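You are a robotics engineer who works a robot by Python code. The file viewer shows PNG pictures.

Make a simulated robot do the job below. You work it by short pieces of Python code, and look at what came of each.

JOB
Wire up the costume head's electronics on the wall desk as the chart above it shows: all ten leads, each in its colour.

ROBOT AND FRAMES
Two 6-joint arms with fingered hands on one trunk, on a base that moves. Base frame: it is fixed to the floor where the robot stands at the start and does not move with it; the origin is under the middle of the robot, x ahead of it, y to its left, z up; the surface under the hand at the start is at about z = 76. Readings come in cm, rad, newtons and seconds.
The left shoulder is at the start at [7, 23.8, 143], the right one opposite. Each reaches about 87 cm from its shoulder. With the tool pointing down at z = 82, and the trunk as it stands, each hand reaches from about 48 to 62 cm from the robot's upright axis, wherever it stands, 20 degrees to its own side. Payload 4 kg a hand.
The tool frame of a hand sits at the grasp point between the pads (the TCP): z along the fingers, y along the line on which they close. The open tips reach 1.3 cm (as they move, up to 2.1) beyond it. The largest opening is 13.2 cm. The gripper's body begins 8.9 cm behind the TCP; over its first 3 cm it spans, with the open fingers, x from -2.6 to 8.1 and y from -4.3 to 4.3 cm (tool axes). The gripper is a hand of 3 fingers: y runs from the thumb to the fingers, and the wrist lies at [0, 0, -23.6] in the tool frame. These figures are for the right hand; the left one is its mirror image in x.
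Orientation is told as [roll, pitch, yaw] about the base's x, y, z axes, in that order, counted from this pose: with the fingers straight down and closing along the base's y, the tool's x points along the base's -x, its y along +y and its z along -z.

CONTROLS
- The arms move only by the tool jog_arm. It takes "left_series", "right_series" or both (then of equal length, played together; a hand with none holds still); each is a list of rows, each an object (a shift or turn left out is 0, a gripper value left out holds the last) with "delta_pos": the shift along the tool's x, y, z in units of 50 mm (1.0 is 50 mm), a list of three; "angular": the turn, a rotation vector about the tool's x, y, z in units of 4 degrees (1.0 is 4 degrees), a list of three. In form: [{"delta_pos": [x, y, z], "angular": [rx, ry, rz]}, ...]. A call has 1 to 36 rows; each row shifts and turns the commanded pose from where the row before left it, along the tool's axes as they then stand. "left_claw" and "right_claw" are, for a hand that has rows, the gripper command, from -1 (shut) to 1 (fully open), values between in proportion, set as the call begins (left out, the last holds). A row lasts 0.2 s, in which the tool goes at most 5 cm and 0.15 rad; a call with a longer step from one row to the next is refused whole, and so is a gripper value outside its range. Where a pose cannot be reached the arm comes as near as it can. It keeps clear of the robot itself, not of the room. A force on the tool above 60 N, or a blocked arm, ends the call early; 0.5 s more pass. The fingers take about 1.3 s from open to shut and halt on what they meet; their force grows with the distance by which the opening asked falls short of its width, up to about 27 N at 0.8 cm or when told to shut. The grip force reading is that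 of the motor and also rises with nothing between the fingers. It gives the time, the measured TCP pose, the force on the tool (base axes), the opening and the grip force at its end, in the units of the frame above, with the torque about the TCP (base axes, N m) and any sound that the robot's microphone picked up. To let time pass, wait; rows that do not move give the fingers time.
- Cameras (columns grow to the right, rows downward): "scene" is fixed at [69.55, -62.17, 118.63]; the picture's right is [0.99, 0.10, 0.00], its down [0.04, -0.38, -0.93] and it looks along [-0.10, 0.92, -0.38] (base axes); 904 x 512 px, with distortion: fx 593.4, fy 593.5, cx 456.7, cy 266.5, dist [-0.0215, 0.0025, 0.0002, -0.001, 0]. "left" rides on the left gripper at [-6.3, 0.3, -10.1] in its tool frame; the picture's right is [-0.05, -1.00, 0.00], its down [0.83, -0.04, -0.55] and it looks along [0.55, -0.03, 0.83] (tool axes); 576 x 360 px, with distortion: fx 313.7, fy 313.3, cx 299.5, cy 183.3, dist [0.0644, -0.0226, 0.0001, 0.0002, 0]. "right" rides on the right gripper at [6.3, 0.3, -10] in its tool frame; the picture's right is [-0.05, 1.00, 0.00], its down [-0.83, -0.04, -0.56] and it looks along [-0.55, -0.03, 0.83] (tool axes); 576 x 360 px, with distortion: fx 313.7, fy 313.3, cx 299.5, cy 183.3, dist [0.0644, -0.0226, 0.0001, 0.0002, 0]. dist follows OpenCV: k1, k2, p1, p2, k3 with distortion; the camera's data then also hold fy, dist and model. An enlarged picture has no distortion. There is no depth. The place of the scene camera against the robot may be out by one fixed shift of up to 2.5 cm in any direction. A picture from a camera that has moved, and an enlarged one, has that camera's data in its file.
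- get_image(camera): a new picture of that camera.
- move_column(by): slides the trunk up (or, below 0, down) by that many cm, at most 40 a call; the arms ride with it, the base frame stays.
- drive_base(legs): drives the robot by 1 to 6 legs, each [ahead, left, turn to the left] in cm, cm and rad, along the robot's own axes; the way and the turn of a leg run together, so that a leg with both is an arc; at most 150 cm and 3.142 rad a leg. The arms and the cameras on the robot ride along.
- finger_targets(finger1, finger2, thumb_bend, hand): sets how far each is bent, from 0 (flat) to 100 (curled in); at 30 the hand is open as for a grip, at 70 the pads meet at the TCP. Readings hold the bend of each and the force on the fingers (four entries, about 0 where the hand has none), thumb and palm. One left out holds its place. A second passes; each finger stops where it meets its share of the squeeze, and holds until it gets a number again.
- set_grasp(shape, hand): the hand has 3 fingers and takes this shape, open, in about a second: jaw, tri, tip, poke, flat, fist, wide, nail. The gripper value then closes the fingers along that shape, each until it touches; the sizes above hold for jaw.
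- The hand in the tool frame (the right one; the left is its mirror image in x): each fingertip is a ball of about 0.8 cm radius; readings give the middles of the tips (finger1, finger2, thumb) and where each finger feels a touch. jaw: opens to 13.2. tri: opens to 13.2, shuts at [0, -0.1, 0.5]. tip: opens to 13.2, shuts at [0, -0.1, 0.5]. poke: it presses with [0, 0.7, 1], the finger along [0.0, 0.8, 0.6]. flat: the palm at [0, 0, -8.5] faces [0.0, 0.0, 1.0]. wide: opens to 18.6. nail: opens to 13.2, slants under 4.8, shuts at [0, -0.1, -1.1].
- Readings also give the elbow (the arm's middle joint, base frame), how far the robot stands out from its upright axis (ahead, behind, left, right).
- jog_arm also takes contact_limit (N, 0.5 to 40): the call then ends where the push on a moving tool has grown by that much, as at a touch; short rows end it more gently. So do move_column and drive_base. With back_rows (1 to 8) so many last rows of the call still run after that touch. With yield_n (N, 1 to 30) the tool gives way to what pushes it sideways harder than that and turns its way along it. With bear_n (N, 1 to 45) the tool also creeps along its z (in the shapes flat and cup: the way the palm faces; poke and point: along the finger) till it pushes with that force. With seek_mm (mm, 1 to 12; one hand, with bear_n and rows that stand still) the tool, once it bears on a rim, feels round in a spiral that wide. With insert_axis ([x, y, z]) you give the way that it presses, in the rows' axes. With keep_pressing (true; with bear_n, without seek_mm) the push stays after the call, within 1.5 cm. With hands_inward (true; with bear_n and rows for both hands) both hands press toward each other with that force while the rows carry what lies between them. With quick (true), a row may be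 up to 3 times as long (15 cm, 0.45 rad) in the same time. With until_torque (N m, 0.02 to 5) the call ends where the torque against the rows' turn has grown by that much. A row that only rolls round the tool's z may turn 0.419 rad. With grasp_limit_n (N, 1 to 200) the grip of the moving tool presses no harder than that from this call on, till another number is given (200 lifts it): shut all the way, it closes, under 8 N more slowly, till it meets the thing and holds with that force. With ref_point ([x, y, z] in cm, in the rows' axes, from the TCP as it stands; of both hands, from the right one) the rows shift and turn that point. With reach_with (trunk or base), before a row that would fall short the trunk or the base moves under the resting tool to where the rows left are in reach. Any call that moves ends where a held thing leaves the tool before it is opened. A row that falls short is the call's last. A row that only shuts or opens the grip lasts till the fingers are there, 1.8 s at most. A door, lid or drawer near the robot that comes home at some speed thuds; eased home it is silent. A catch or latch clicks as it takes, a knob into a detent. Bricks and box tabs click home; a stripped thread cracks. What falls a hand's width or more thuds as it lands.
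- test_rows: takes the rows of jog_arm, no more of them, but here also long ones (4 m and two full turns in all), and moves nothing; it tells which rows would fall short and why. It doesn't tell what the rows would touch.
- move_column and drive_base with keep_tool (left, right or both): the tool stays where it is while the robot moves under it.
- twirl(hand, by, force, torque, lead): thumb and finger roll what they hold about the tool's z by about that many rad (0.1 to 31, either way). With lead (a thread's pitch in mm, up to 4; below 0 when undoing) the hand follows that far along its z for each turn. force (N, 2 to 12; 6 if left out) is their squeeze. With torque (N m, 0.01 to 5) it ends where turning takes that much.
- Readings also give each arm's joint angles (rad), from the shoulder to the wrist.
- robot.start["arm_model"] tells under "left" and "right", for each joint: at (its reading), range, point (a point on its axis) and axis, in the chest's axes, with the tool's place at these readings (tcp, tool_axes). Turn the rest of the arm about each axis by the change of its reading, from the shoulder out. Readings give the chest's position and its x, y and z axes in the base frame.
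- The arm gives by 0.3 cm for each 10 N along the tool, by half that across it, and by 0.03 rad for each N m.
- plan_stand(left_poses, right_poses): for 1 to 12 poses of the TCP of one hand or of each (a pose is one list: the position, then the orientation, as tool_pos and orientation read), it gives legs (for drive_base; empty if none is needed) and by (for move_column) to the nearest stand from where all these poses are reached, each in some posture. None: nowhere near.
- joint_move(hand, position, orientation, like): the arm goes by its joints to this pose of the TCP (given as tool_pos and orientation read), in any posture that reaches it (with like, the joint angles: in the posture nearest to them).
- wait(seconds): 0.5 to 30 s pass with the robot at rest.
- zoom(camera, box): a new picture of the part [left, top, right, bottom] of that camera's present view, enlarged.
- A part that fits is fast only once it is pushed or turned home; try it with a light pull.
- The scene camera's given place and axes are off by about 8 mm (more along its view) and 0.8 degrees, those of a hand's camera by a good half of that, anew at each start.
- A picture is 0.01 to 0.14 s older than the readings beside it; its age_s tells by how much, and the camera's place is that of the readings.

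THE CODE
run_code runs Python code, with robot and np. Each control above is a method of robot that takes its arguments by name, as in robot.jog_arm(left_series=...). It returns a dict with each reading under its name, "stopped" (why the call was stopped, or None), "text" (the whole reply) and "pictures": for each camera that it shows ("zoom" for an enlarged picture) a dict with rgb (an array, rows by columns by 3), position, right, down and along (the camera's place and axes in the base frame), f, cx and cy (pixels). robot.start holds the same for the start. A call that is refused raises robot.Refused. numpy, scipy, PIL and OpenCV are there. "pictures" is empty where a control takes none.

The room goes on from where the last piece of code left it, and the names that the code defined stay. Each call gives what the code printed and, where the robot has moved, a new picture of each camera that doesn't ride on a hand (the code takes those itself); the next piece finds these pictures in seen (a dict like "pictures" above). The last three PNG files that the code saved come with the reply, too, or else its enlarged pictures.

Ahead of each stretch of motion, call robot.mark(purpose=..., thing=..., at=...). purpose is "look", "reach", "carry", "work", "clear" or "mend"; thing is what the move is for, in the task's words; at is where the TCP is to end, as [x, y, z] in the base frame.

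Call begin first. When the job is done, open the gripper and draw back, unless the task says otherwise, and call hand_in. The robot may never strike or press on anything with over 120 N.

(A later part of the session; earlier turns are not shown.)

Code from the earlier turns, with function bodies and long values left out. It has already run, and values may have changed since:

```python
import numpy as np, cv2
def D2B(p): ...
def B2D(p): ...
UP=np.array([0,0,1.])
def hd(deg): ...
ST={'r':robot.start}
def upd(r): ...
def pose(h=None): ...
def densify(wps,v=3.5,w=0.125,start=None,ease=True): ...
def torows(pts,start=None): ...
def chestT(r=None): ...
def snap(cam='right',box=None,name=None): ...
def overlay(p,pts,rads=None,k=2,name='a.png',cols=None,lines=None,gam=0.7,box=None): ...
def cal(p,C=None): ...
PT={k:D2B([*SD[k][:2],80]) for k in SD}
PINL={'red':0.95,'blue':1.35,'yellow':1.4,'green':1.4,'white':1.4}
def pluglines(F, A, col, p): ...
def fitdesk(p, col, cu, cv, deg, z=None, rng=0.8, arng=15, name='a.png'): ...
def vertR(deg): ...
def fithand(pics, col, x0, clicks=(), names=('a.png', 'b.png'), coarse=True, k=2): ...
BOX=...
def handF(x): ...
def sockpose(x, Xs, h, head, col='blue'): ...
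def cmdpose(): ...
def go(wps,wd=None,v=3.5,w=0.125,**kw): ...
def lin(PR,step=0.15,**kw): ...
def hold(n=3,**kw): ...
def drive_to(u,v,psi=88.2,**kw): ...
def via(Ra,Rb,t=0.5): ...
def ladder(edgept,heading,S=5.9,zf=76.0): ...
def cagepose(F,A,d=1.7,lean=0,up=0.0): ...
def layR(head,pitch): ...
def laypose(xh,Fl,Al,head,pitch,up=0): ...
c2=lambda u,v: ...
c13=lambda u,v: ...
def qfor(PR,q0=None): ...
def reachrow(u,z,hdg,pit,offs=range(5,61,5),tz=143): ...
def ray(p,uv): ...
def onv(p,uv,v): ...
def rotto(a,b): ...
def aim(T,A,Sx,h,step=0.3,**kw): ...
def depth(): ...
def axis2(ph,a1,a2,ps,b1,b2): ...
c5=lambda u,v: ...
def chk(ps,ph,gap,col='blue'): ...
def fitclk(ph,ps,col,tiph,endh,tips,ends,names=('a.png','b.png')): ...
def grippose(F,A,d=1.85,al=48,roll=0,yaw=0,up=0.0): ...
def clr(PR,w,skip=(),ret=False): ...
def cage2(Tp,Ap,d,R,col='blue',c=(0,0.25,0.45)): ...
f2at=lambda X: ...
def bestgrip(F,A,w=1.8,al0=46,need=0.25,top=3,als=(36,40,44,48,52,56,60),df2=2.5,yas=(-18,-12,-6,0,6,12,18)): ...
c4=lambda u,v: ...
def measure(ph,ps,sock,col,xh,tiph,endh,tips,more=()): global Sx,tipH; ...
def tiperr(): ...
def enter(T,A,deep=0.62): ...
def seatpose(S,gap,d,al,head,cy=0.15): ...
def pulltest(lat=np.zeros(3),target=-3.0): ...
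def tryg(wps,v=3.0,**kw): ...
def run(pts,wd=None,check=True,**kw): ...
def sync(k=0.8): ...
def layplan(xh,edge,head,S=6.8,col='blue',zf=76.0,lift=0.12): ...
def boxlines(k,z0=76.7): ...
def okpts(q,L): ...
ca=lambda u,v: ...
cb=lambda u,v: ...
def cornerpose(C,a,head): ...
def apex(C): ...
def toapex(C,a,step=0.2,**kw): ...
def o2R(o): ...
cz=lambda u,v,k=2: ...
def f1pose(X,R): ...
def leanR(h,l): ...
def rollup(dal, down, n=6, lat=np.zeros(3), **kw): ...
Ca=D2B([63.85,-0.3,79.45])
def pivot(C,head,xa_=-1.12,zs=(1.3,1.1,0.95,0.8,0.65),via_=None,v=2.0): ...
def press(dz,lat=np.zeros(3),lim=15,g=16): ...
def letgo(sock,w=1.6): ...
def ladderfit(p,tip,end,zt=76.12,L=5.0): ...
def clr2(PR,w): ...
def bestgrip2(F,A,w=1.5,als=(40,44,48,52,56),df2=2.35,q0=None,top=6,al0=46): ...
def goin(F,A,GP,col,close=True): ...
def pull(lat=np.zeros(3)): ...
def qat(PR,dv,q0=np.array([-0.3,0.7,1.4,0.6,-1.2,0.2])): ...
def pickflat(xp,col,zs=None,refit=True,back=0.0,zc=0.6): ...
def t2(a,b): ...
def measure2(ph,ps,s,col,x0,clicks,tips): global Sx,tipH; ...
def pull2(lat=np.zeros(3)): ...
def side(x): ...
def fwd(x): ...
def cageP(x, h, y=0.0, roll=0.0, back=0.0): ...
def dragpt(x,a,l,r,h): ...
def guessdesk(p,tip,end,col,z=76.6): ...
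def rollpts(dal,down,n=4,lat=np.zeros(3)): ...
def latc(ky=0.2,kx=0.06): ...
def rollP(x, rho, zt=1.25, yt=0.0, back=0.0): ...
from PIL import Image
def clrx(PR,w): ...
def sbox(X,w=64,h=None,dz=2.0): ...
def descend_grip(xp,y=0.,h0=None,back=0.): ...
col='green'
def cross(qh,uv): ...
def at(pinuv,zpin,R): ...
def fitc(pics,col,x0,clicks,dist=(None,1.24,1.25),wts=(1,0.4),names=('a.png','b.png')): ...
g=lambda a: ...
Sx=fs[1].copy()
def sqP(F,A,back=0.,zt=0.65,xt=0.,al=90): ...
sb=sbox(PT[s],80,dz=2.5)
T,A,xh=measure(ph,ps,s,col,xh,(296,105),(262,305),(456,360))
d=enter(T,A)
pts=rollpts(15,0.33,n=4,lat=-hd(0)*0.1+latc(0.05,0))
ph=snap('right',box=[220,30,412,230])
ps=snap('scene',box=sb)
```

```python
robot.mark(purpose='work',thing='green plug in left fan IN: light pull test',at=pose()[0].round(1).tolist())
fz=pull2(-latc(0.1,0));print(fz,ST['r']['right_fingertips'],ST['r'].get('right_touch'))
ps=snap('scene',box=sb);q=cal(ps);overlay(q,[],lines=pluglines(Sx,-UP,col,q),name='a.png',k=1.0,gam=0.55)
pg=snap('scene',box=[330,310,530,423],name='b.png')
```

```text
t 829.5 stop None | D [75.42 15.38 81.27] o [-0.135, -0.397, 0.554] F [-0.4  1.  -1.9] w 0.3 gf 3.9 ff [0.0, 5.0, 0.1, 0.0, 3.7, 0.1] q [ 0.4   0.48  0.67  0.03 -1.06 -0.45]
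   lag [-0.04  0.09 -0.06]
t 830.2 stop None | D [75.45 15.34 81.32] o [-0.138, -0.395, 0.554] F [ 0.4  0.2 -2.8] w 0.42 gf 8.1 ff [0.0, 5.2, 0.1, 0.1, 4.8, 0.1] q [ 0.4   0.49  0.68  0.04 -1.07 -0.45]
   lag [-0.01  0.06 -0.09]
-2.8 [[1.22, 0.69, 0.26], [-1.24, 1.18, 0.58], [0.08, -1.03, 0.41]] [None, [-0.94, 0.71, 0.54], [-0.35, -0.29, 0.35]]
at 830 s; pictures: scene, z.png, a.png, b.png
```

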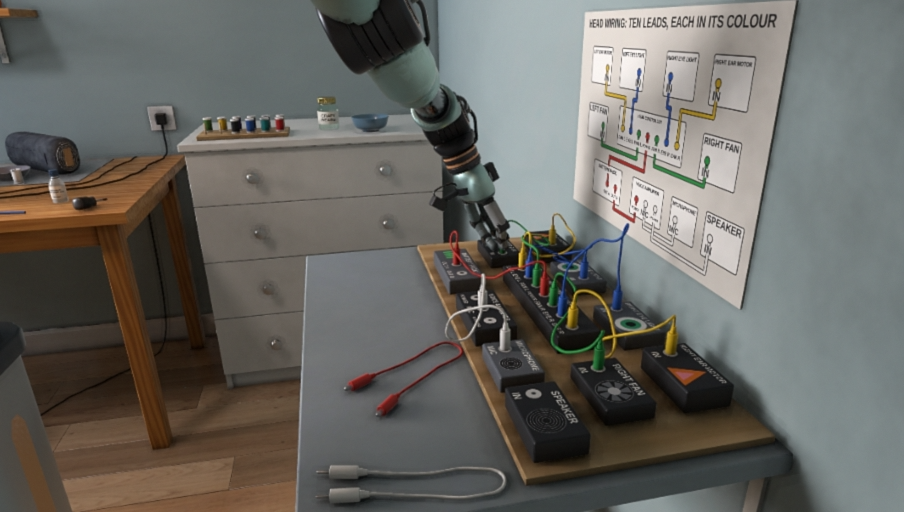

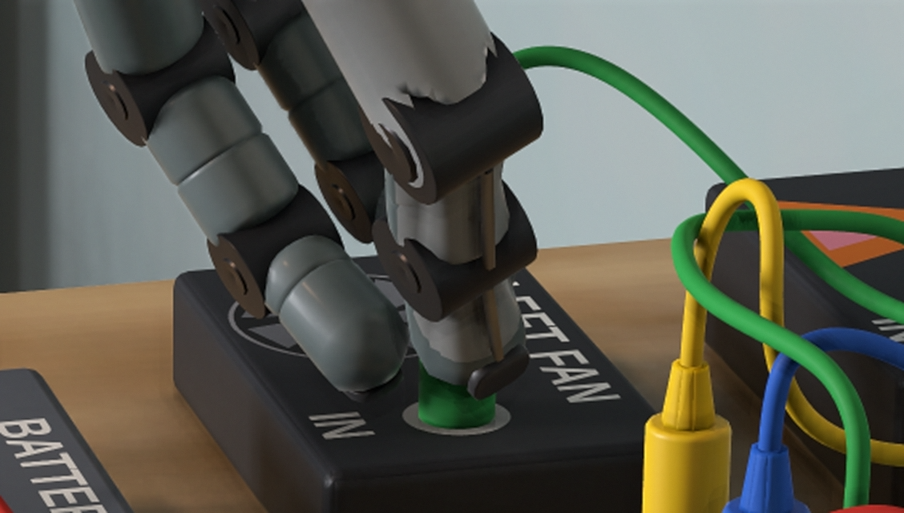

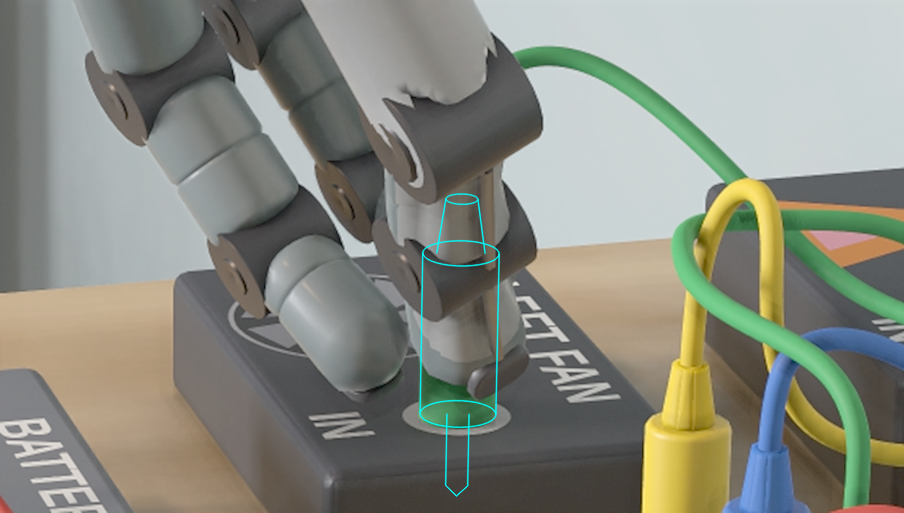

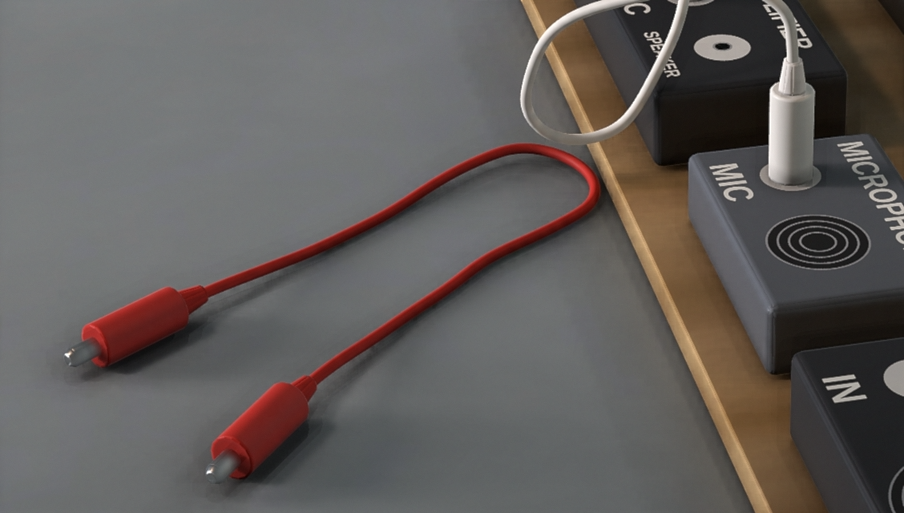

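```python
ra=guessdesk(pg,(68,357),(206,293),'red');rb=guessdesk(pg,(211,472),(311,381),'red')
ra=fitdesk(pg,'red',*ra,rng=0,arng=0,name=None);rb=fitdesk(pg,'red',*rb,rng=0,arng=0,name=None)
q0=np.array([-0.3,0.3,1.6,0.2,-1.3,-0.5])
for x in (ra,rb,np.array([55.5,-13.8,242.]),np.array([54,-8,235.])):
    for h in (0.9,2.3,5): print(x.round(1),h,qfor(cageP(x,h),q0)[0].round(2),np.round(qfor(cageP(x,h),q0)[1:],2))
x0=np.array([-0.05,0.22,0.8,28,5.])
for s_ in ('batB','aPOW'):
  print(s_)
  for head in range(-135,106,15):
    out=[]
    for al,w in ((30,1.2),(22,1.0),(22,1.7)):
        x1=x0.copy();x1[3]=al;PR=sockpose(x1,PT[s_],0.1,head,'red');b=dict(BOX)
        BOX.pop({'batB':'bat','aPOW':'amp'}[s_])
        c=clr(PR,w,ret=True);BOX.update(b);out.append('%.2f %s'%(c[0],c[1]))
    q,e,m=qfor(PR)
    print(head,'e %.2f m %.2f'%(e,m),q.round(2),out)
```

```text
len 4.49
len 4.43
plug centre [ 48.16 -16.67 212.25] score 0.69
plug centre [ 50.9  -22.21 230.3 ] score 0.68
[ 48.2 -16.7 212.3] 0.9 [-0.81  0.4   1.83  0.32 -1.   -0.47] [0.01 0.34]
[ 48.2 -16.7 212.3] 2.3 [-0.84  0.43  1.89  0.33 -1.02 -0.44] [0.   0.31]
[ 48.2 -16.7 212.3] 5 [-0.9   0.5   1.99  0.35 -1.06 -0.37] [0.   0.25]
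[ 50.9 -22.2 230.3] 0.9 [-0.96  0.51  1.81  0.39 -0.83 -0.75] [0.   0.19]
[ 50.9 -22.2 230.3] 2.3 [-1.    0.55  1.87  0.39 -0.84 -0.7 ] [0.   0.16]
[ 50.9 -22.2 230.3] 5 [-1.07  0.64  1.97  0.38 -0.86 -0.6 ] [0.   0.08]
[ 55.5 -13.8 242. ] 0.9 [-0.74  0.61  1.71  0.55 -0.94 -1.01] [0.   0.41]
[ 55.5 -13.8 242. ] 2.3 [-0.78  0.66  1.77  0.56 -0.95 -0.97] [0.   0.38]
[ 55.5 -13.8 242. ] 5 [-0.85  0.76  1.87  0.59 -0.96 -0.86] [0.  0.3]
[ 54.  -8. 235.] 0.9 [-0.57  0.53  1.67  0.5  -1.09 -0.93] [0.   0.58]
[ 54.  -8. 235.] 2.3 [-0.6   0.56  1.73  0.51 -1.11 -0.9 ] [0.   0.56]
[ 54.  -8. 235.] 5 [-0.65  0.64  1.83  0.55 -1.14 -0.82] [0.  0.5]
batB
-135 e 0.06 m 0.15 [ 0.64  0.57  0.19  0.57 -1.38  1.4 ] ["0.22 ('th_1', 'PbatA')", "0.80 ('th_1', 'PbatA')", "0.90 ('th_1', 'PbatA')"]
-120 e 0.01 m 0.28 [ 0.59  0.54  0.32  0.48 -1.43  1.25] ["1.04 ('th_1', 'PbatA')", "1.55 ('th_1', 'PbatA')", "1.71 ('th_1', 'PbatA')"]
-105 e 0.00 m 0.47 [ 0.5   0.51  0.5   0.4  -1.49  1.1 ] ["1.75 ('f1_0', 'PbatA')", "1.58 ('f1_0', 'PbatA')", "1.74 ('f1_0', 'PbatA')"]
-90 e 0.00 m 0.48 [ 0.41  0.49  0.66  0.32 -1.53  0.93] ["1.19 ('f1_0', 'PbatA')", "1.05 ('f1_0', 'PbatA')", "1.21 ('f1_0', 'PbatA')"]
-75 e 0.00 m 0.46 [ 0.33  0.47  0.82  0.24 -1.55  0.76] ["0.34 ('f1_1', 'PbatA')", "0.31 ('f1_0', 'PbatA')", "0.45 ('f1_0', 'PbatA')"]
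-60 e 0.00 m 0.47 [ 0.24  0.45  0.96  0.17 -1.54  0.57] ["-0.63 ('f1_1', 'PbatA')", "-0.53 ('f1_0', 'PbatA')", "-0.45 ('f1_0', 'PbatA')"]
-45 e 0.00 m 0.50 [ 0.16  0.44  1.09  0.12 -1.51  0.37] ["-1.02 ('f1_1', 'PbatA')", "-1.02 ('f1_1', 'PbatA')", "-1.02 ('f1_1', 'PbatA')"]
-30 e 0.00 m 0.55 [ 0.07  0.44  1.21  0.08 -1.45  0.18] ["-0.54 ('f1_0', 'PbatA')", "-0.37 ('f1_0', 'PbatA')", "-0.64 ('f1_0', 'PbatA')"]
-15 e 0.00 m 0.63 [-0.02  0.46  1.31  0.07 -1.38 -0.03] ["-0.63 ('f2_1', 'PbatA')", "-0.50 ('f2_1', 'PbatA')", "-0.79 ('f2_1', 'PbatA')"]
0 e 0.00 m 0.73 [-0.11  0.48  1.39  0.09 -1.28 -0.23] ["-0.16 ('f2_0', 'PbatA')", "-0.23 ('f2_1', 'PbatA')", "-0.44 ('f2_0', 'PbatA')"]
15 e 0.00 m 0.84 [-0.19  0.52  1.46  0.13 -1.17 -0.44] ["0.29 ('f2_0', 'PbatA')", "0.25 ('f2_0', 'PbatA')", "0.05 ('f2_0', 'PbatA')"]
30 e 0.00 m 0.89 [-0.26  0.57  1.49  0.21 -1.04 -0.67] ["0.80 ('f2_0', 'PbatA')", "0.75 ('f2_0', 'PbatA')", "0.63 ('f2_0', 'PbatA')"]
45 e 0.00 m 0.83 [-0.32  0.63  1.5   0.32 -0.91 -0.93] ["1.22 ('f2_0', 'PbatA')", "1.18 ('f2_0', 'PbatA')", "1.11 ('f2_0', 'PbatA')"]
60 e 0.00 m 0.79 [-0.36  0.69  1.49  0.48 -0.79 -1.23] ["1.49 ('f2_0', 'PbatA')", "1.46 ('f2_0', 'PbatA')", "1.47 ('f2_0', 'PbatA')"]
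75 e 0.01 m 0.77 [-0.38  0.74  1.45  0.7  -0.71 -1.61] ["1.84 ('f2_0', 'PbatA')", "1.79 ('f2_0', 'PbatA')", "1.91 ('f2_0', 'PbatA')"]
90 e 0.00 m 0.78 [-0.37  0.77  1.38  0.95 -0.68 -2.05] ["2.22 ('f2_0', 'PbatA')", "2.16 ('f2_0', 'PbatA')", "2.37 ('f2_0', 'PbatA')"]
105 e 0.01 m 0.50 [-0.33  0.79  1.29  1.17 -0.73 -2.5 ] ["2.47 ('th_0', 'PbatA')", "2.33 ('th_0', 'PbatA')", "2.32 ('th_0', 'PbatA')"]
aPOW
-135 e 0.00 m 0.50 [-0.    0.72  0.97  0.94 -1.5   1.64] ["1.05 ('f2_0', 'PaMIC')", "1.01 ('f2_0', 'PaMIC')", "0.93 ('f2_0', 'PaMIC')"]
-120 e 0.00 m 0.46 [ 0.01  0.69  1.01  0.81 -1.55  1.45] ["1.31 ('f2_0', 'PaMIC')", "1.28 ('f2_0', 'PaMIC')", "1.30 ('f2_0', 'PaMIC')"]
-105 e 0.00 m 0.43 [ 0.    0.65  1.08  0.68 -1.58  1.26] ["1.66 ('f2_0', 'PaMIC')", "1.62 ('f2_0', 'PaMIC')", "1.75 ('f2_0', 'PaMIC')"]
-90 e 0.00 m 0.42 [-0.03  0.63  1.16  0.56 -1.59  1.07] ["2.05 ('f2_0', 'PaMIC')", "1.99 ('f2_0', 'PaMIC')", "2.21 ('f2_0', 'PaMIC')"]
-75 e 0.00 m 0.42 [-0.07  0.6   1.24  0.46 -1.58  0.89] ["2.30 ('th_0', 'PaMIC')", "2.16 ('th_0', 'PaMIC')", "2.15 ('th_0', 'PaMIC')"]
-60 e 0.00 m 0.45 [-0.13  0.58  1.34  0.36 -1.55  0.69] ["1.88 ('th_0', 'PaMIC')", "1.77 ('th_0', 'PaMIC')", "1.67 ('th_0', 'PaMIC')"]
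-45 e 0.00 m 0.50 [-0.2   0.57  1.43  0.28 -1.5   0.5 ] ["1.47 ('thnail', 'PaMIC')", "1.40 ('th_0', 'PaMIC')", "1.21 ('th_0', 'PaMIC')"]
-30 e 0.00 m 0.58 [-0.28  0.57  1.51  0.22 -1.43  0.31] ["1.10 ('th_0', 'PaMIC')", "0.95 ('th_0', 'PaMIC')", "0.72 ('th_0', 'PaMIC')"]
-15 e 0.01 m 0.67 [-0.36  0.58  1.58  0.19 -1.33  0.12] ["0.62 ('th_0', 'PaMIC')", "0.49 ('th_1', 'PaMIC')", "0.25 ('th_0', 'PaMIC')"]
0 e 0.00 m 0.71 [-0.44  0.61  1.63  0.17 -1.21 -0.07] ["0.09 ('th_1', 'PaMIC')", "-0.13 ('th_1', 'PaMIC')", "-0.34 ('th_1', 'PaMIC')"]
15 e 0.00 m 0.63 [-0.52  0.65  1.67  0.18 -1.07 -0.26] ["-0.59 ('th_1', 'PaMIC')", "-0.36 ('th_1', 'PaMIC')", "-0.49 ('th_1', 'PaMIC')"]
30 e 0.00 m 0.55 [-0.6   0.71  1.68  0.22 -0.92 -0.45] ["-0.58 ('th_1', 'PaMIC')", "0.01 ('th_1', 'PaMIC')", "0.02 ('th_1', 'PaMIC')"]
45 e 0.00 m 0.49 [-0.66  0.77  1.67  0.29 -0.76 -0.68] ["0.11 ('th_1', 'PaMIC')", "0.68 ('th_1', 'PaMIC')", "0.80 ('th_1', 'PaMIC')"]
60 e 0.00 m 0.44 [-0.71  0.83  1.64  0.42 -0.61 -0.97] ["0.93 ('th_1', 'PaMIC')", "1.43 ('th_1', 'PaMIC')", "1.61 ('th_1', 'PaMIC')"]
75 e 0.00 m 0.42 [-0.73  0.88  1.6   0.65 -0.48 -1.37] ["1.58 ('f1_0', 'PaMIC')", "1.41 ('f1_0', 'PaMIC')", "1.58 ('f1_0', 'PaMIC')"]
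90 e 0.00 m 0.42 [-0.73  0.92  1.53  1.01 -0.42 -1.93] ["1.05 ('f1_0', 'PaMIC')", "0.90 ('f1_0', 'PaMIC')", "1.06 ('f1_0', 'PaMIC')"]
105 e 0.01 m 0.45 [-0.7   0.94  1.45  1.38 -0.47 -2.51] ["0.31 ('f1_1', 'PaMIC')", "0.20 ('f1_0', 'PaMIC')", "0.35 ('f1_0', 'PaMIC')"]
at 830 s; pictures: none, as the robot has not moved
```

```python
letgo('lfan',w=1.6)
P,R=cmdpose();col='red'
PH=cageP(ra,2.3)
robot.mark(purpose='reach',thing='red lead first plug',at=cageP(ra,0.72)[0].round(1).tolist())
wps=[(P-R[:,2]*3.6,R),(D2B([69.5,17,89.3]),via(R,PH[1],0.15)),(D2B([58,10,89]),via(R,PH[1],0.5)),(D2B([49,-13,83]),via(R,PH[1],0.97)),PH]
pts=densify(wps,3.2,0.125,start=cmdpose());t_=robot.test_rows(right_series=torows(pts,cmdpose()));print(t_['text'][:400])
tryg(wps,v=3.2)
p=snap('right');xp=fitdesk(p,'red',*ra,rng=0.5,arng=0,name='a.png')
ps=snap('scene',box=[470,200,610,300],name='b.png')
```

```text
t 831.4 stop None | D [75.37 15.37 81.31] o [-0.136, -0.398, 0.552] F [-0.2 -0.   0.6] w 1.52 gf 0.0 ff [0.0, 0.1, 0.0, 0.0, 0.1, 0.0] q [ 0.4   0.48  0.67  0.03 -1.06 -0.44]
   lag [-0.09  0.09  0.05]
every row is in reach
right fingertips at the last pose, as now bent (base frame): [[49.1, -1.0, 78.2], [50.6, 0.9, 78.1], [52.4, -2.2, 78.4]]
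sim n 19 err 0.01 marg [0.31 0.83 0.48 2.46 0.41 2.56] maxdq 0.19 min|q5| 1.02 qend [-0.84  0.43  1.89  0.33 -1.02 -0.44]
min clr (np.float64(2.2877792570237405), ('thnail', 'desk'))
t 835.7 stop None | D [ 48.26 -16.9   78.68] o [-0.002, -0.007, 0.875] F [ 0.   0.1 -1. ] w 1.51 gf 0.1 ff [0.0, 0.0, 0.0, 0.0, 0.0, 0.0] q [-0.85  0.44  1.88  0.33 -1.01 -0.44]
   lag [ 0.12 -0.26 -0.09]
plug centre [ 48.19 -16.8  212.49] score 0.58
at 836 s; pictures: scene, a.png, b.png
```

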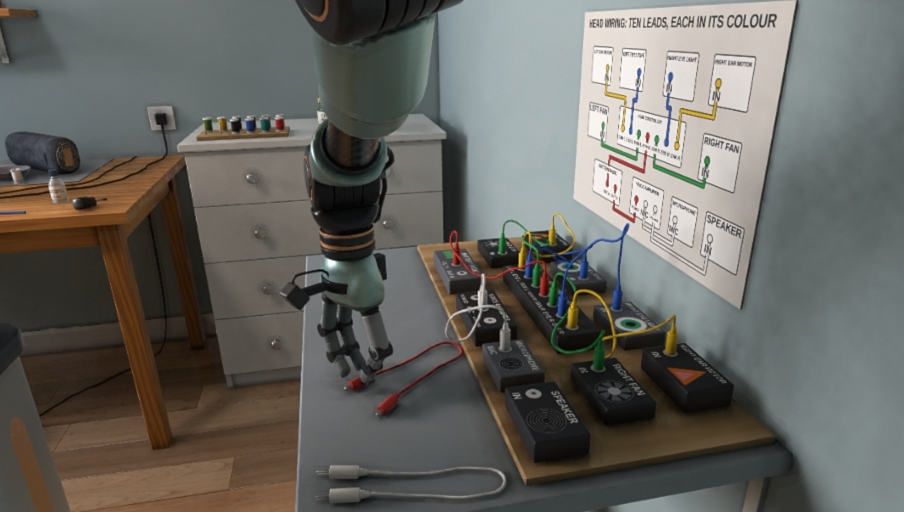

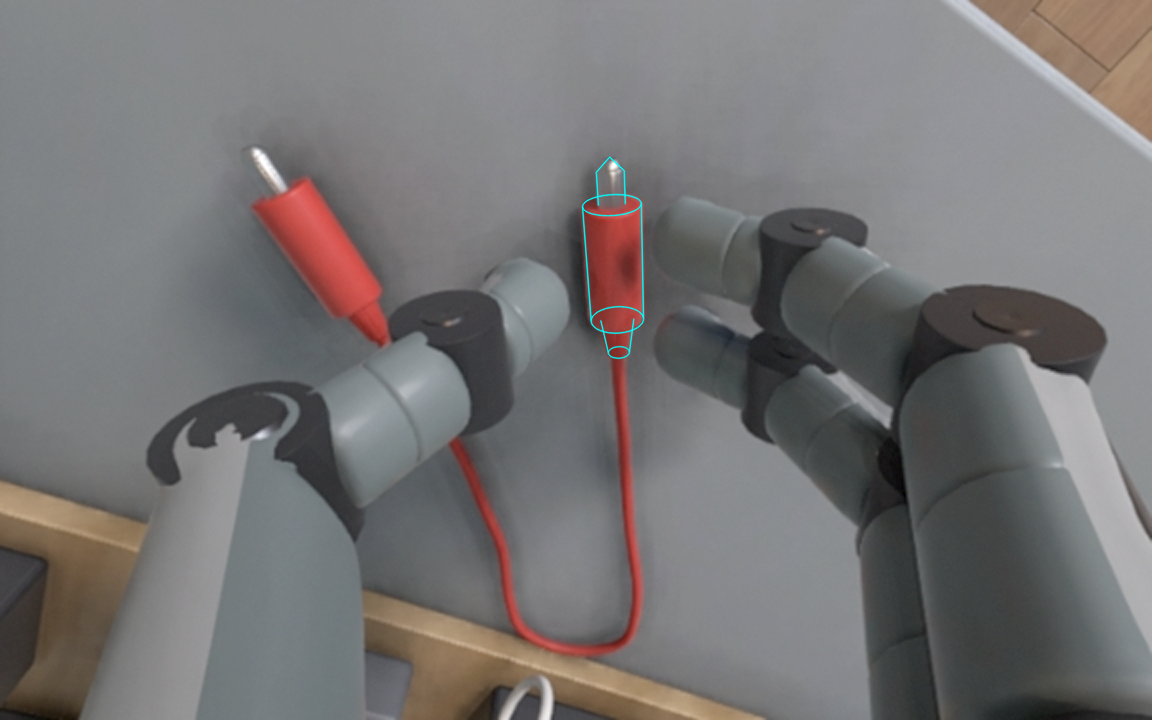

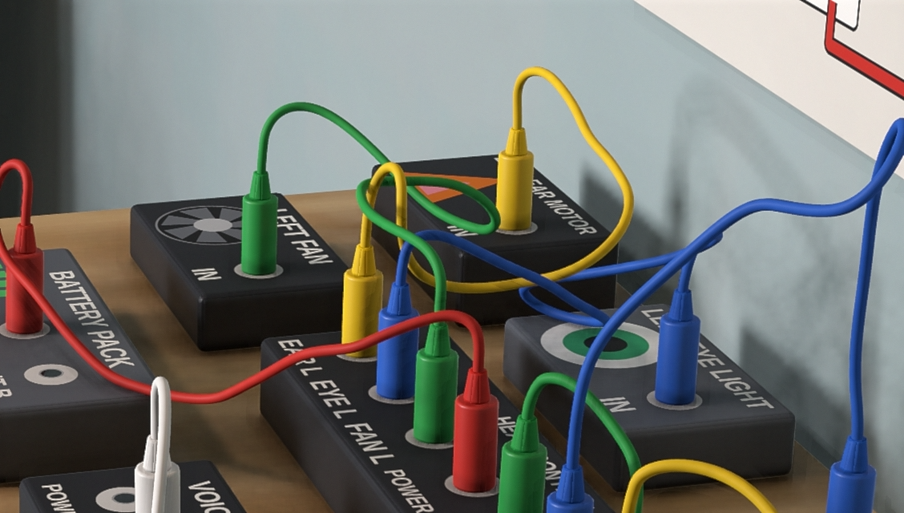

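```python
descend_grip(xp,0.0)
ph=snap('right',box=[220,30,412,230],name='a.png')
```

```text
t 837.5 stop stopped in row 5 (right hand): the force on the tool changed by as much as was asked; the commanded pose now lies on the row's line, as far along as the tool got | D [ 48.19 -16.68  77.47] o [0.001, 0.005, 0.884] F [-0.4  1.1  2.1] w 1.62 gf 0.0 ff [0.0, 1.0, 0.0, 0.0, 0.6, 0.0] q [-0.82  0.41  1.83  0.34 -1.   -0.48]
plug in tool [ 0.06 -0.1   0.87]
t 838.0 stop None | D [ 48.21 -16.69  77.47] o [-0.001, 0.005, 0.884] F [-0.   0.9  0.9] w 1.63 gf 0.0 ff [0.0, 1.2, 0.0, 0.0, 0.3, 0.0] q [-0.82  0.41  1.83  0.34 -1.   -0.48]
t 839.0 stop None | D [ 48.18 -16.73  77.44] o [-0.001, 0.005, 0.884] F [-0.6  0.4  2.6] w 0.9 gf 5.0 ff [3.1, 3.0, 0.0, 0.0, 5.1, 0.0] q [-0.82  0.41  1.83  0.34 -1.   -0.48]
[[1.2, 1.29, 0.47], [-1.17, 1.24, 0.53], [-0.04, -1.31, 0.42]] [[1.12, 0.7, 0.91], [-1.3, 0.72, 0.82], [-0.08, -0.86, 0.8]]
at 839 s; pictures: scene, a.png
```

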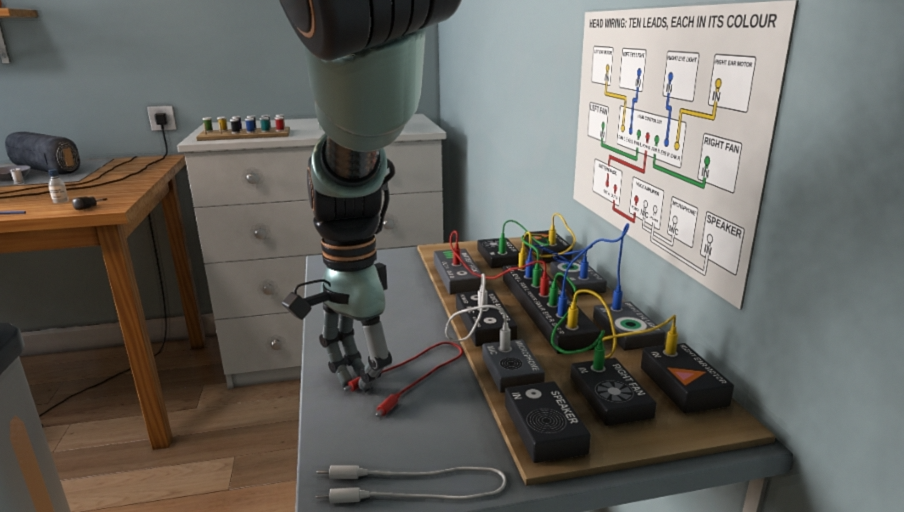

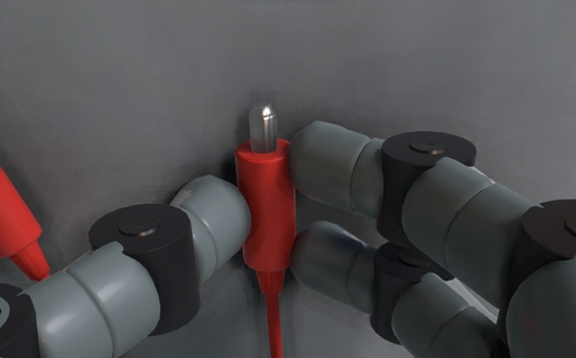

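```python
head=158
PRh=cornerpose(Ca,(-1.05,-0.2,1.7),head)
robot.mark(purpose='carry',thing='red lead first plug',at=PRh[0].round(1).tolist())
P,R=cmdpose()
go([(P+UP*0.9,R),(P+UP*2.4+hd(70)*0.3,R)],v=1.0)
print(ST['r']['right_fingertips'],ST['r'].get('right_touch'))
tz=[t[2] for t in ST['r']['right_touch'][:2] if t is not None]
if min(ST['r']['right_finger forces'][:2])>0.4 and max(tz)<0.95:
    pivot(Ca,head,xa_=-1.1,zs=(1.25,1.05,0.86,0.7,0.56,0.45),via_=[(D2B([51,-7,81.5]),vertR(180)),(D2B([57,0,82.3]),vertR(162)),(PRh[0]+UP*0.9+hd(170)*1.2,PRh[1])],v=2.0)
ph=snap('right',box=[220,30,412,230],name='a.png');ps=snap('scene',box=[410,260,510,350],name='b.png')
```

```text
t 840.1 stop None | D [ 48.34 -16.39  79.82] o [-0.005, 0.006, 0.884] F [-0.3  0.1  0.6] w 0.77 gf 5.6 ff [2.2, 2.2, 0.1, 0.0, 3.9, 0.0] q [-0.86  0.47  1.92  0.36 -1.04 -0.42]
   lag [ 0.06  0.05 -0.02]
[[1.2, 1.29, 0.47], [-1.17, 1.24, 0.53], [0.05, -1.21, 0.37]] [[1.06, 0.66, 0.67], [-1.22, 0.58, 0.68], [-0.02, -0.57, 0.68]]
sim n 14 err 0.00 marg [0.33 0.87 0.59 2.13 0.73 2.64] maxdq 0.11 min|q5| 1.08 qend [-0.32  0.71  1.48  0.73 -1.18  0.29]
min clr (np.float64(1.7173395161529152), ('f2nail', 'amp'))
t 843.5 stop None | D [63.01  0.37 81.13] o [0.005, 0.003, -0.07] F [-0.4  0.3 -0.1] w 0.74 gf 5.0 ff [2.0, 2.1, 0.1, 0.0, 4.0, 0.1] q [-0.34  0.72  1.49  0.74 -1.16  0.29]
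   lag [ 0.1   0.07 -0.02]
apex [-1.04 -0.31  1.68] [[1.32, 1.14, 0.56], [-1.17, 1.24, 0.53], [0.05, -1.21, 0.37]]
t 845.2 stop None | D [62.67  0.14 79.93] o [-0.001, 0.0, -0.068] F [-0.5 -0.8  0. ] w 0.63 gf 4.2 ff [0.1, 1.0, 0.1, 0.1, 1.0, 0.0] q [-0.32  0.68  1.44  0.72 -1.15  0.26]
   lag [-0.21 -0.14  0.02]
apex [-1.26  0.03  0.48] [[1.15, 0.79, 0.34], [-1.2, 1.01, 0.52], [-0.02, -1.05, 0.33]] [None, [-0.9, 0.52, 0.48], [-0.31, -0.56, 0.45]]
at 845 s; pictures: scene, a.png, b.png
```

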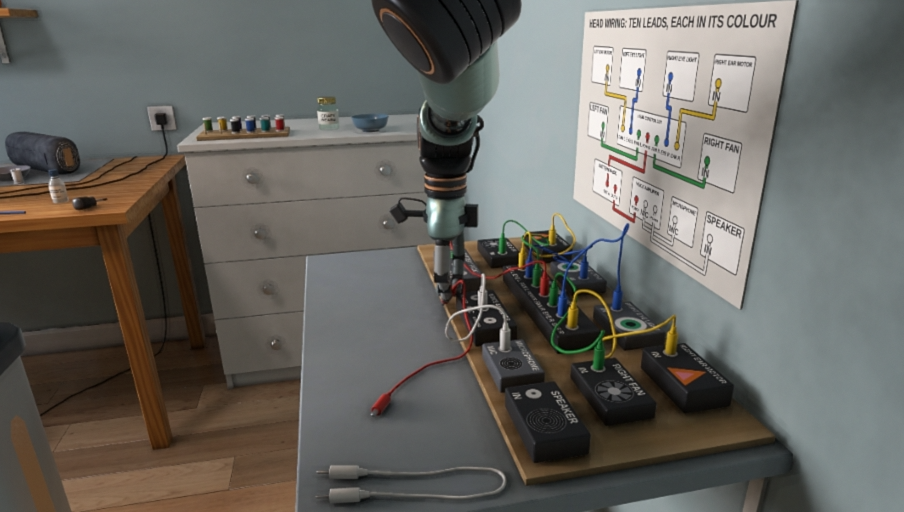

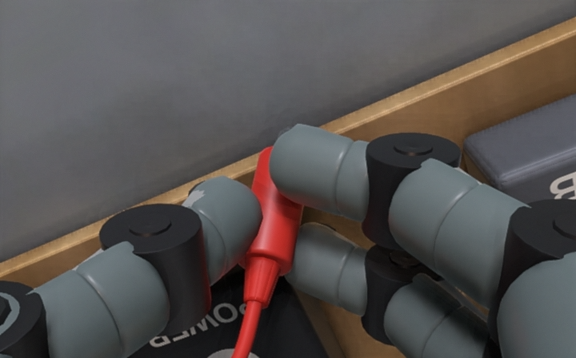

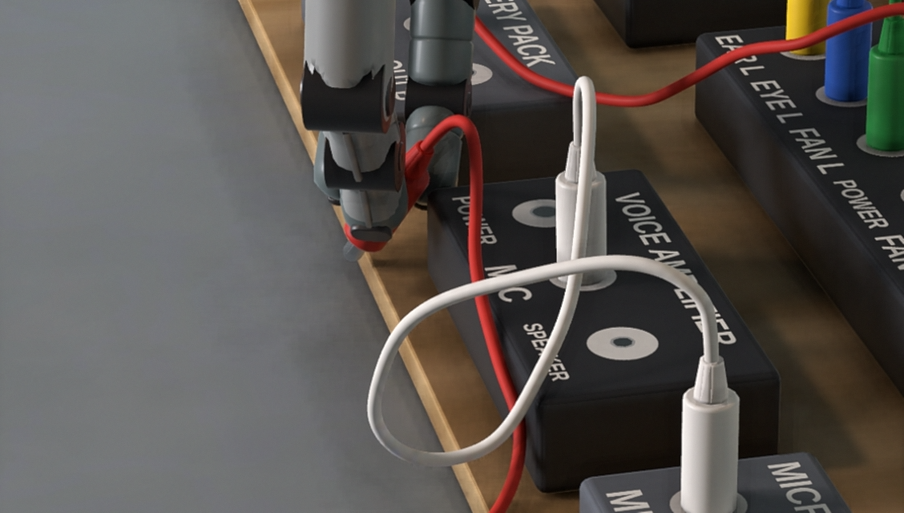

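```python
ph=snap('right',box=[270,80,370,210]);ps=snap('scene',box=[425,272,475,310])
Image.fromarray(g(ph['rgb'])).resize((1152,int(1152*ph['rgb'].shape[0]/ph['rgb'].shape[1]))).save('a.png');Image.fromarray(g(ps['rgb'])).save('b.png')
print(ph['rgb'].shape,ps['rgb'].shape)
```

```text
(358, 576, 3) (513, 904, 3)
at 845 s; pictures: z.png, a.png, b.png
```

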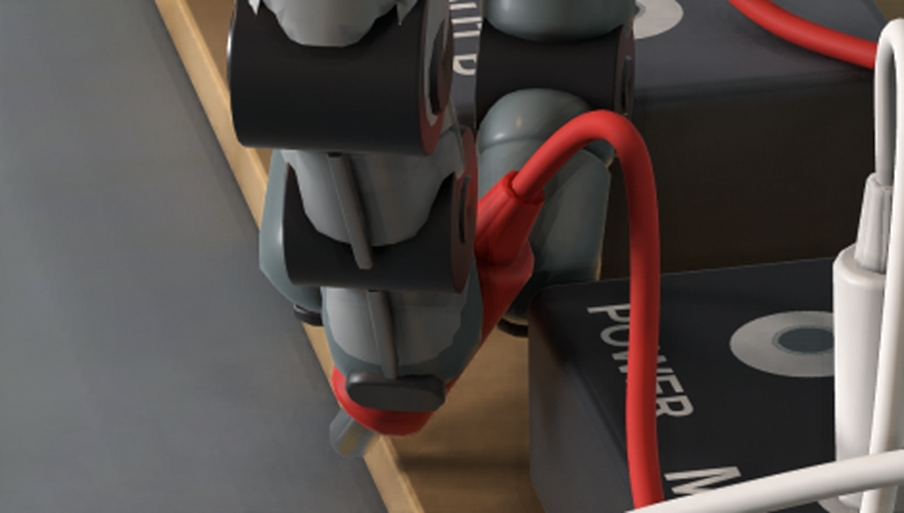

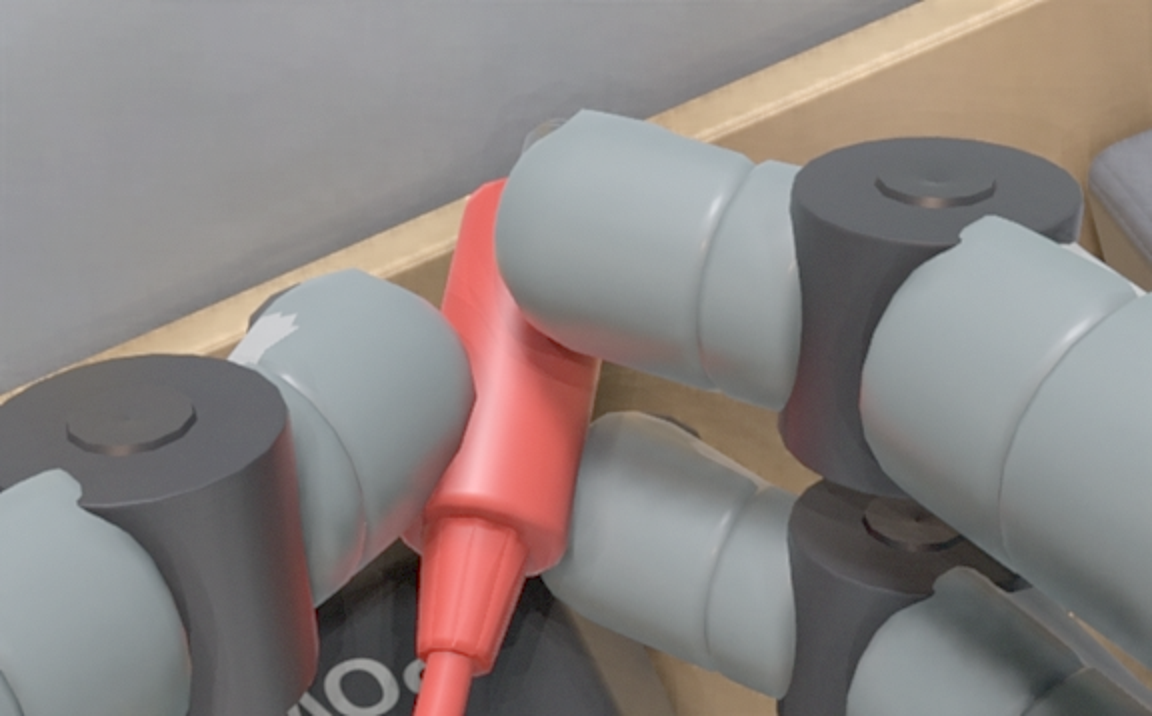

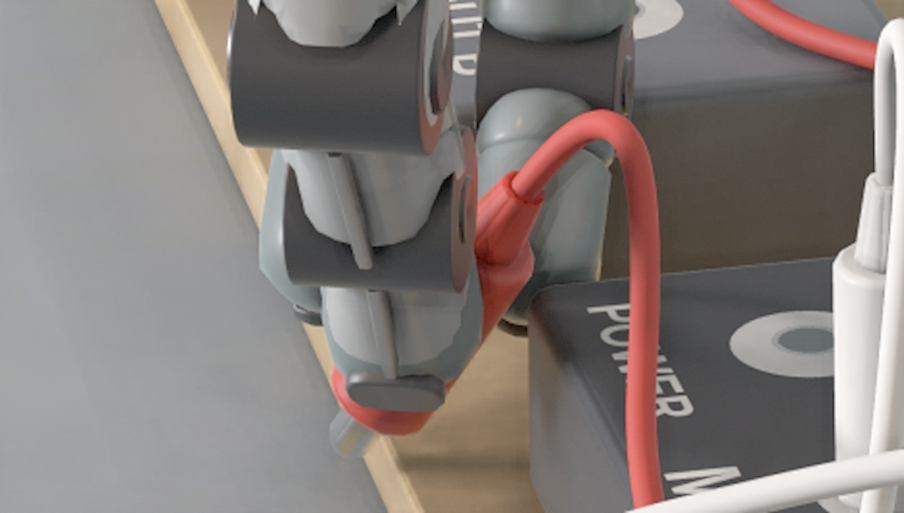

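```python
xh=fithand([ph,ps],col,np.array([-0.1,0.1,0.8,32,12.]),clicks=[(0,'tip',(278,64)),(1,'tip',(341,449)),(0,'end',(226,329)),(1,'end',(528,187))])
print(ST['r']['right_fingertips'],ST['r']['right_finger forces'])
r=upd(robot.wait(seconds=0.5)) if False else None
```

```text
in hand [-0.2   0.12  0.96 31.68 11.68] score [np.float64(0.31), np.float64(0.17)] click 0.017
   tip s 0.31 dist 1.60 [ 1.19  0.61 -0.88]
   tip s -0.70 dist 1.23 [-0.64  1.03  0.15]
   tip s -0.67 dist 1.16 [ 0.52 -1.03 -0.07]
[[1.15, 0.79, 0.34], [-1.2, 1.01, 0.52], [-0.02, -1.05, 0.33]] [0.1, 1.0, 0.1, 0.1, 1.0, 0.0]
at 845 s; pictures: a.png, b.png
```

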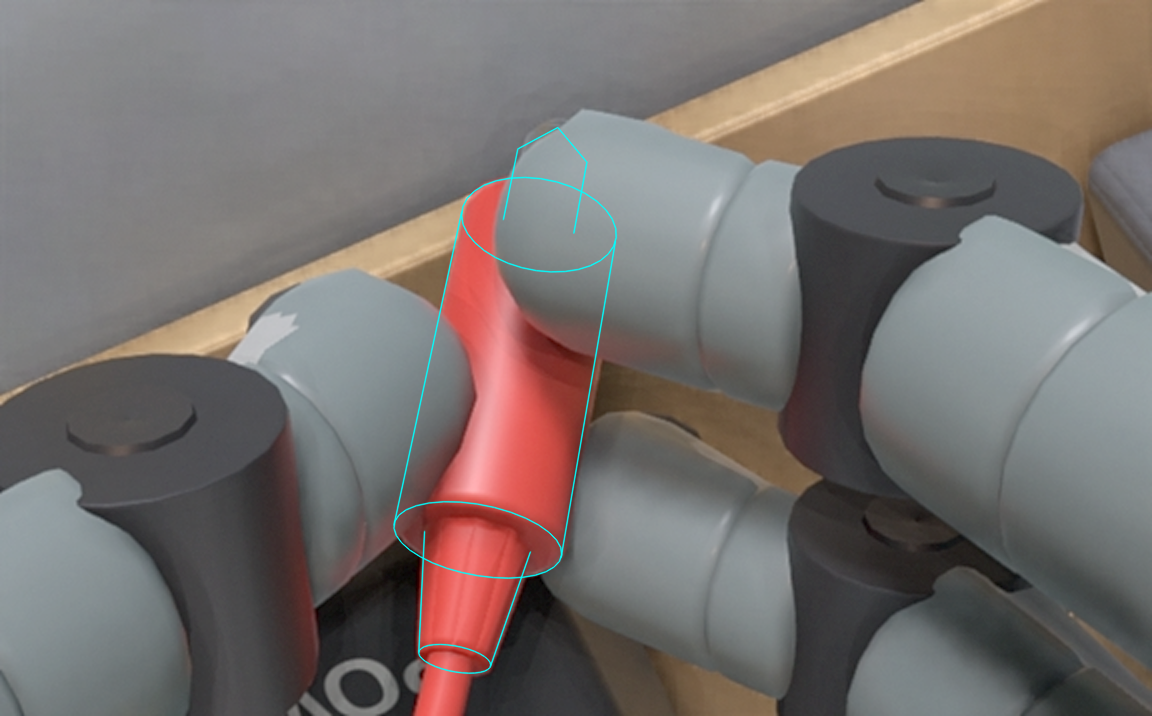

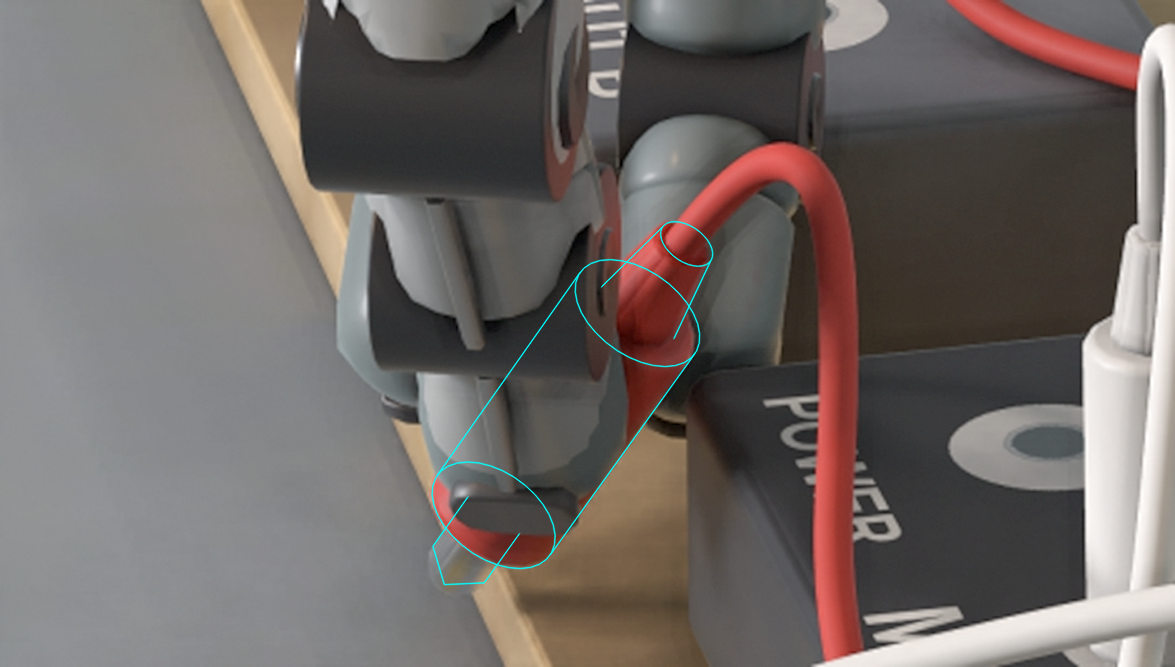

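```python
s='batB';head=-102
PS=sockpose(xh,PT[s],2.0,head,col)
robot.mark(purpose='carry',thing='red lead first plug to battery OUT B',at=PS[0].round(1).tolist())
P,R=cmdpose()
run([(P+R[:,0]*0.05,R),(P+UP*0.15+R[:,0]*0.15,R),(P+UP*0.6+R[:,0]*0.3,R),(P+UP*1.4+R[:,0]*0.4,R)],wd=0,grasp_limit_n=6)
print(ST['r']['right_fingertips'],ST['r'].get('right_touch'))
ph=snap('right',box=[220,30,412,230],name='a.png');ps=snap('scene',box=[410,255,510,345],name='b.png')
print(B2D(PS[0]),qfor(PS),clr(PS,1.0,ret=True))
```

```text
t 846.6 stop None | D [62.43  0.39 81.15] o [-0.001, 0.0, -0.068] F [-0.2 -0.  -0.1] w 0.49 gf 5.6 ff [0.2, 2.5, 0.0, 0.0, 2.6, 0.0] q [-0.34  0.72  1.5   0.73 -1.18  0.3 ]
   lag [ 0.03  0.04 -0.17]
[[1.23, 0.62, 0.3], [-1.2, 1.01, 0.52], [0.03, -0.92, 0.29]] [None, [-0.97, 0.49, 0.39], [-0.11, -0.5, 0.36]]
[66.57013537  7.8342134  83.54826114] (array([ 0.74727505,  0.46313027,  0.15270221,  0.18793724, -1.54444781,
        0.83978055]), np.float64(3.1300731919075395), np.float64(0.11779220996581652)) (np.float64(1.146004950991421), ('f1_0', 'PbatA'))
at 847 s; pictures: scene, a.png, b.png
```

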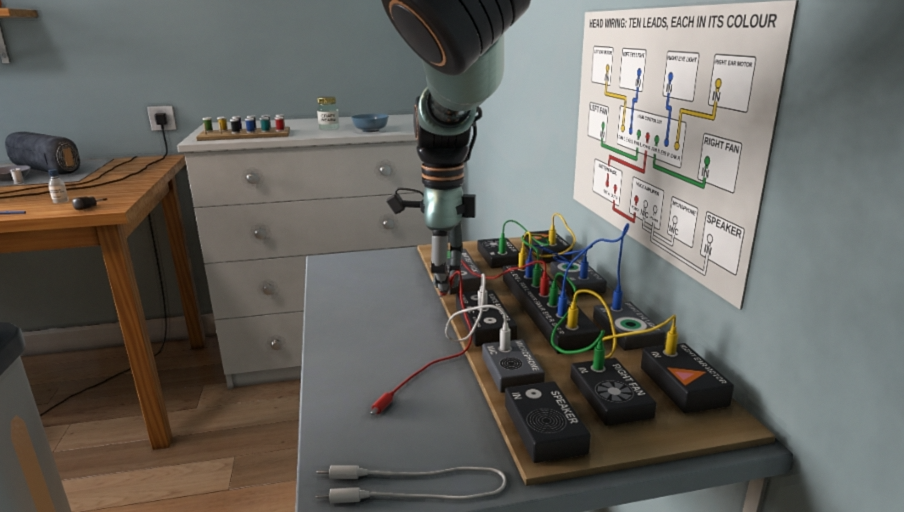

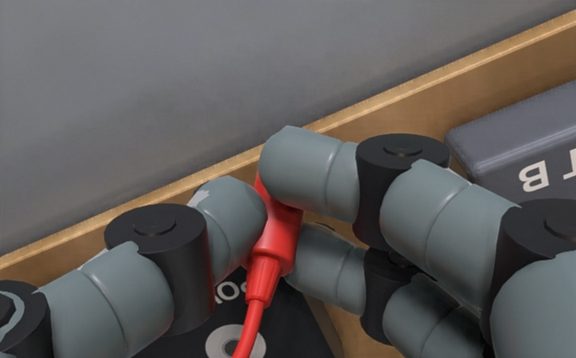

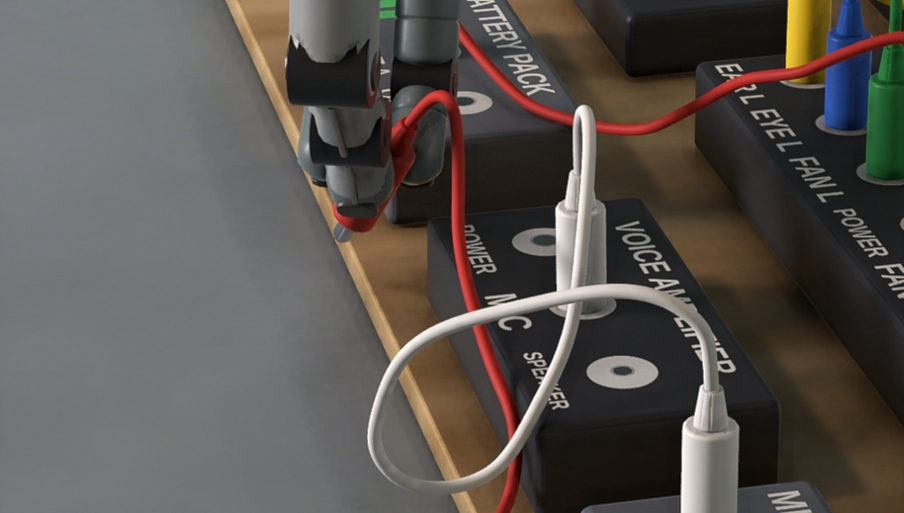

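```python
xh=fitc([ph,ps],col,xh,[(1,'tip',(340,238)),(0,'end',(255,304)),(1,'end',(410,122))],dist=(None,1.2,1.2),names=(None,None))
def qfz(PR,dz=0,dv=0):
    return qfor((PR[0]-UP*dz-hd(90)*dv,PR[1]))
for head in (-110,-100,-92,-85,-78,20,30,40,50):
    PR=sockpose(xh,PT[s],0.0,head,col);b=BOX.pop('bat');c=clr(PR,1.0,ret=True)
    x1=xh.copy();x1[3]=21;x1[4]*=0.66;PR2=sockpose(x1,PT[s],0.0,head,col);c2=clr(PR2,1.7,ret=True);BOX['bat']=b
    X=B2D(PR[1][:,0]);print(head,'toolx %.0f'%np.degrees(np.arctan2(X[1],X[0])),'clr %.2f %s %.2f'%(c[0],c[1],c2[0]),[np.round(qfz(PR,dz)[1:],2).tolist() for dz in (0,-5,-9)],np.round(qfz(PR2)[1:],2))
print(chestT()[0],ST['r']['text'][-600:])
```

```text
in hand [-0.25  0.18  0.9  28.44 12.78] scene shift [-0.11 -0.08] res 0.054
   tip s 0.27 dist 1.64 [ 1.36  0.38 -0.83]
   tip s -0.58 dist 1.18 [-0.68  0.96  0.12]
   tip s -0.64 dist 1.12 [ 0.58 -0.96 -0.07]
-110 toolx 99 clr 1.22 ('f1_0', 'PbatA') 1.43 [[4.36, 0.06], [0.13, 0.15], [0.0, 0.15]] [0.01 0.33]
-100 toolx 109 clr 0.81 ('f1_0', 'PbatA') 1.07 [[3.42, 0.08], [0.0, 0.33], [0.0, 0.13]] [0.01 0.47]
-92 toolx 117 clr 0.42 ('f1_0', 'PbatA') 0.72 [[2.57, 0.09], [0.0, 0.29], [0.0, 0.11]] [0.   0.49]
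-85 toolx 124 clr 0.05 ('f1_0', 'PbatA') 0.38 [[1.16, 0.44], [0.0, 0.27], [0.0, 0.11]] [0.   0.48]
-78 toolx 131 clr -0.40 ('f1_1', 'PbatA') -0.03 [[0.12, 0.15], [0.0, 0.25], [0.0, 0.1]] [0.01 0.47]
20 toolx -131 clr 1.05 ('f2_0', 'PbatA') 0.75 [[0.01, 0.85], [0.0, 0.78], [0.0, 0.68]] [0.   0.88]
30 toolx -121 clr 1.36 ('f2_0', 'PbatA') 1.12 [[0.0, 0.85], [0.0, 0.78], [0.01, 0.67]] [0.   0.89]
40 toolx -111 clr 1.56 ('f2_0', 'PbatA') 1.39 [[0.0, 0.79], [0.0, 0.72], [0.0, 0.65]] [0.   0.85]
50 toolx -101 clr 1.77 ('f2_0', 'PbatA') 1.66 [[0.01, 0.75], [0.0, 0.66], [0.0, 0.58]] [0.01 0.81]
[ 21.42 -22.43 142.85] .0, 0.0, 2.6, 0.0]
right_fingertips: [[1.23, 0.62, 0.3], [-1.2, 1.01, 0.52], [0.03, -0.92, 0.29]]
right_touch: [-, [-0.97, 0.49, 0.39], [-0.11, -0.5, 0.36]]
right_joint angles: [-0.342, 0.716, 0.0, 1.503, 0.733, -1.178, 0.302]
right_elbow: [63.97, -8.45, 119.19]
right joints allow a turn about the tool's z of: [2.618, -3.316]
trunk travel left (down, up): [-87.5, 6.5]
robot x, y, heading: [21.41, -22.66, 1.851]
stands out: [44.4, 27.0, 56.5, 53.6]
chest position: [21.42, -22.43, 142.85]
chest axes: [[-0.2791, 0.9603, -0.0011], [-0.9603, -0.2791, 0.0001], [-0.0002, 0.0011, 1.0]]
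stops so far: 1
at 847 s; pictures: none, as the robot has not moved
```

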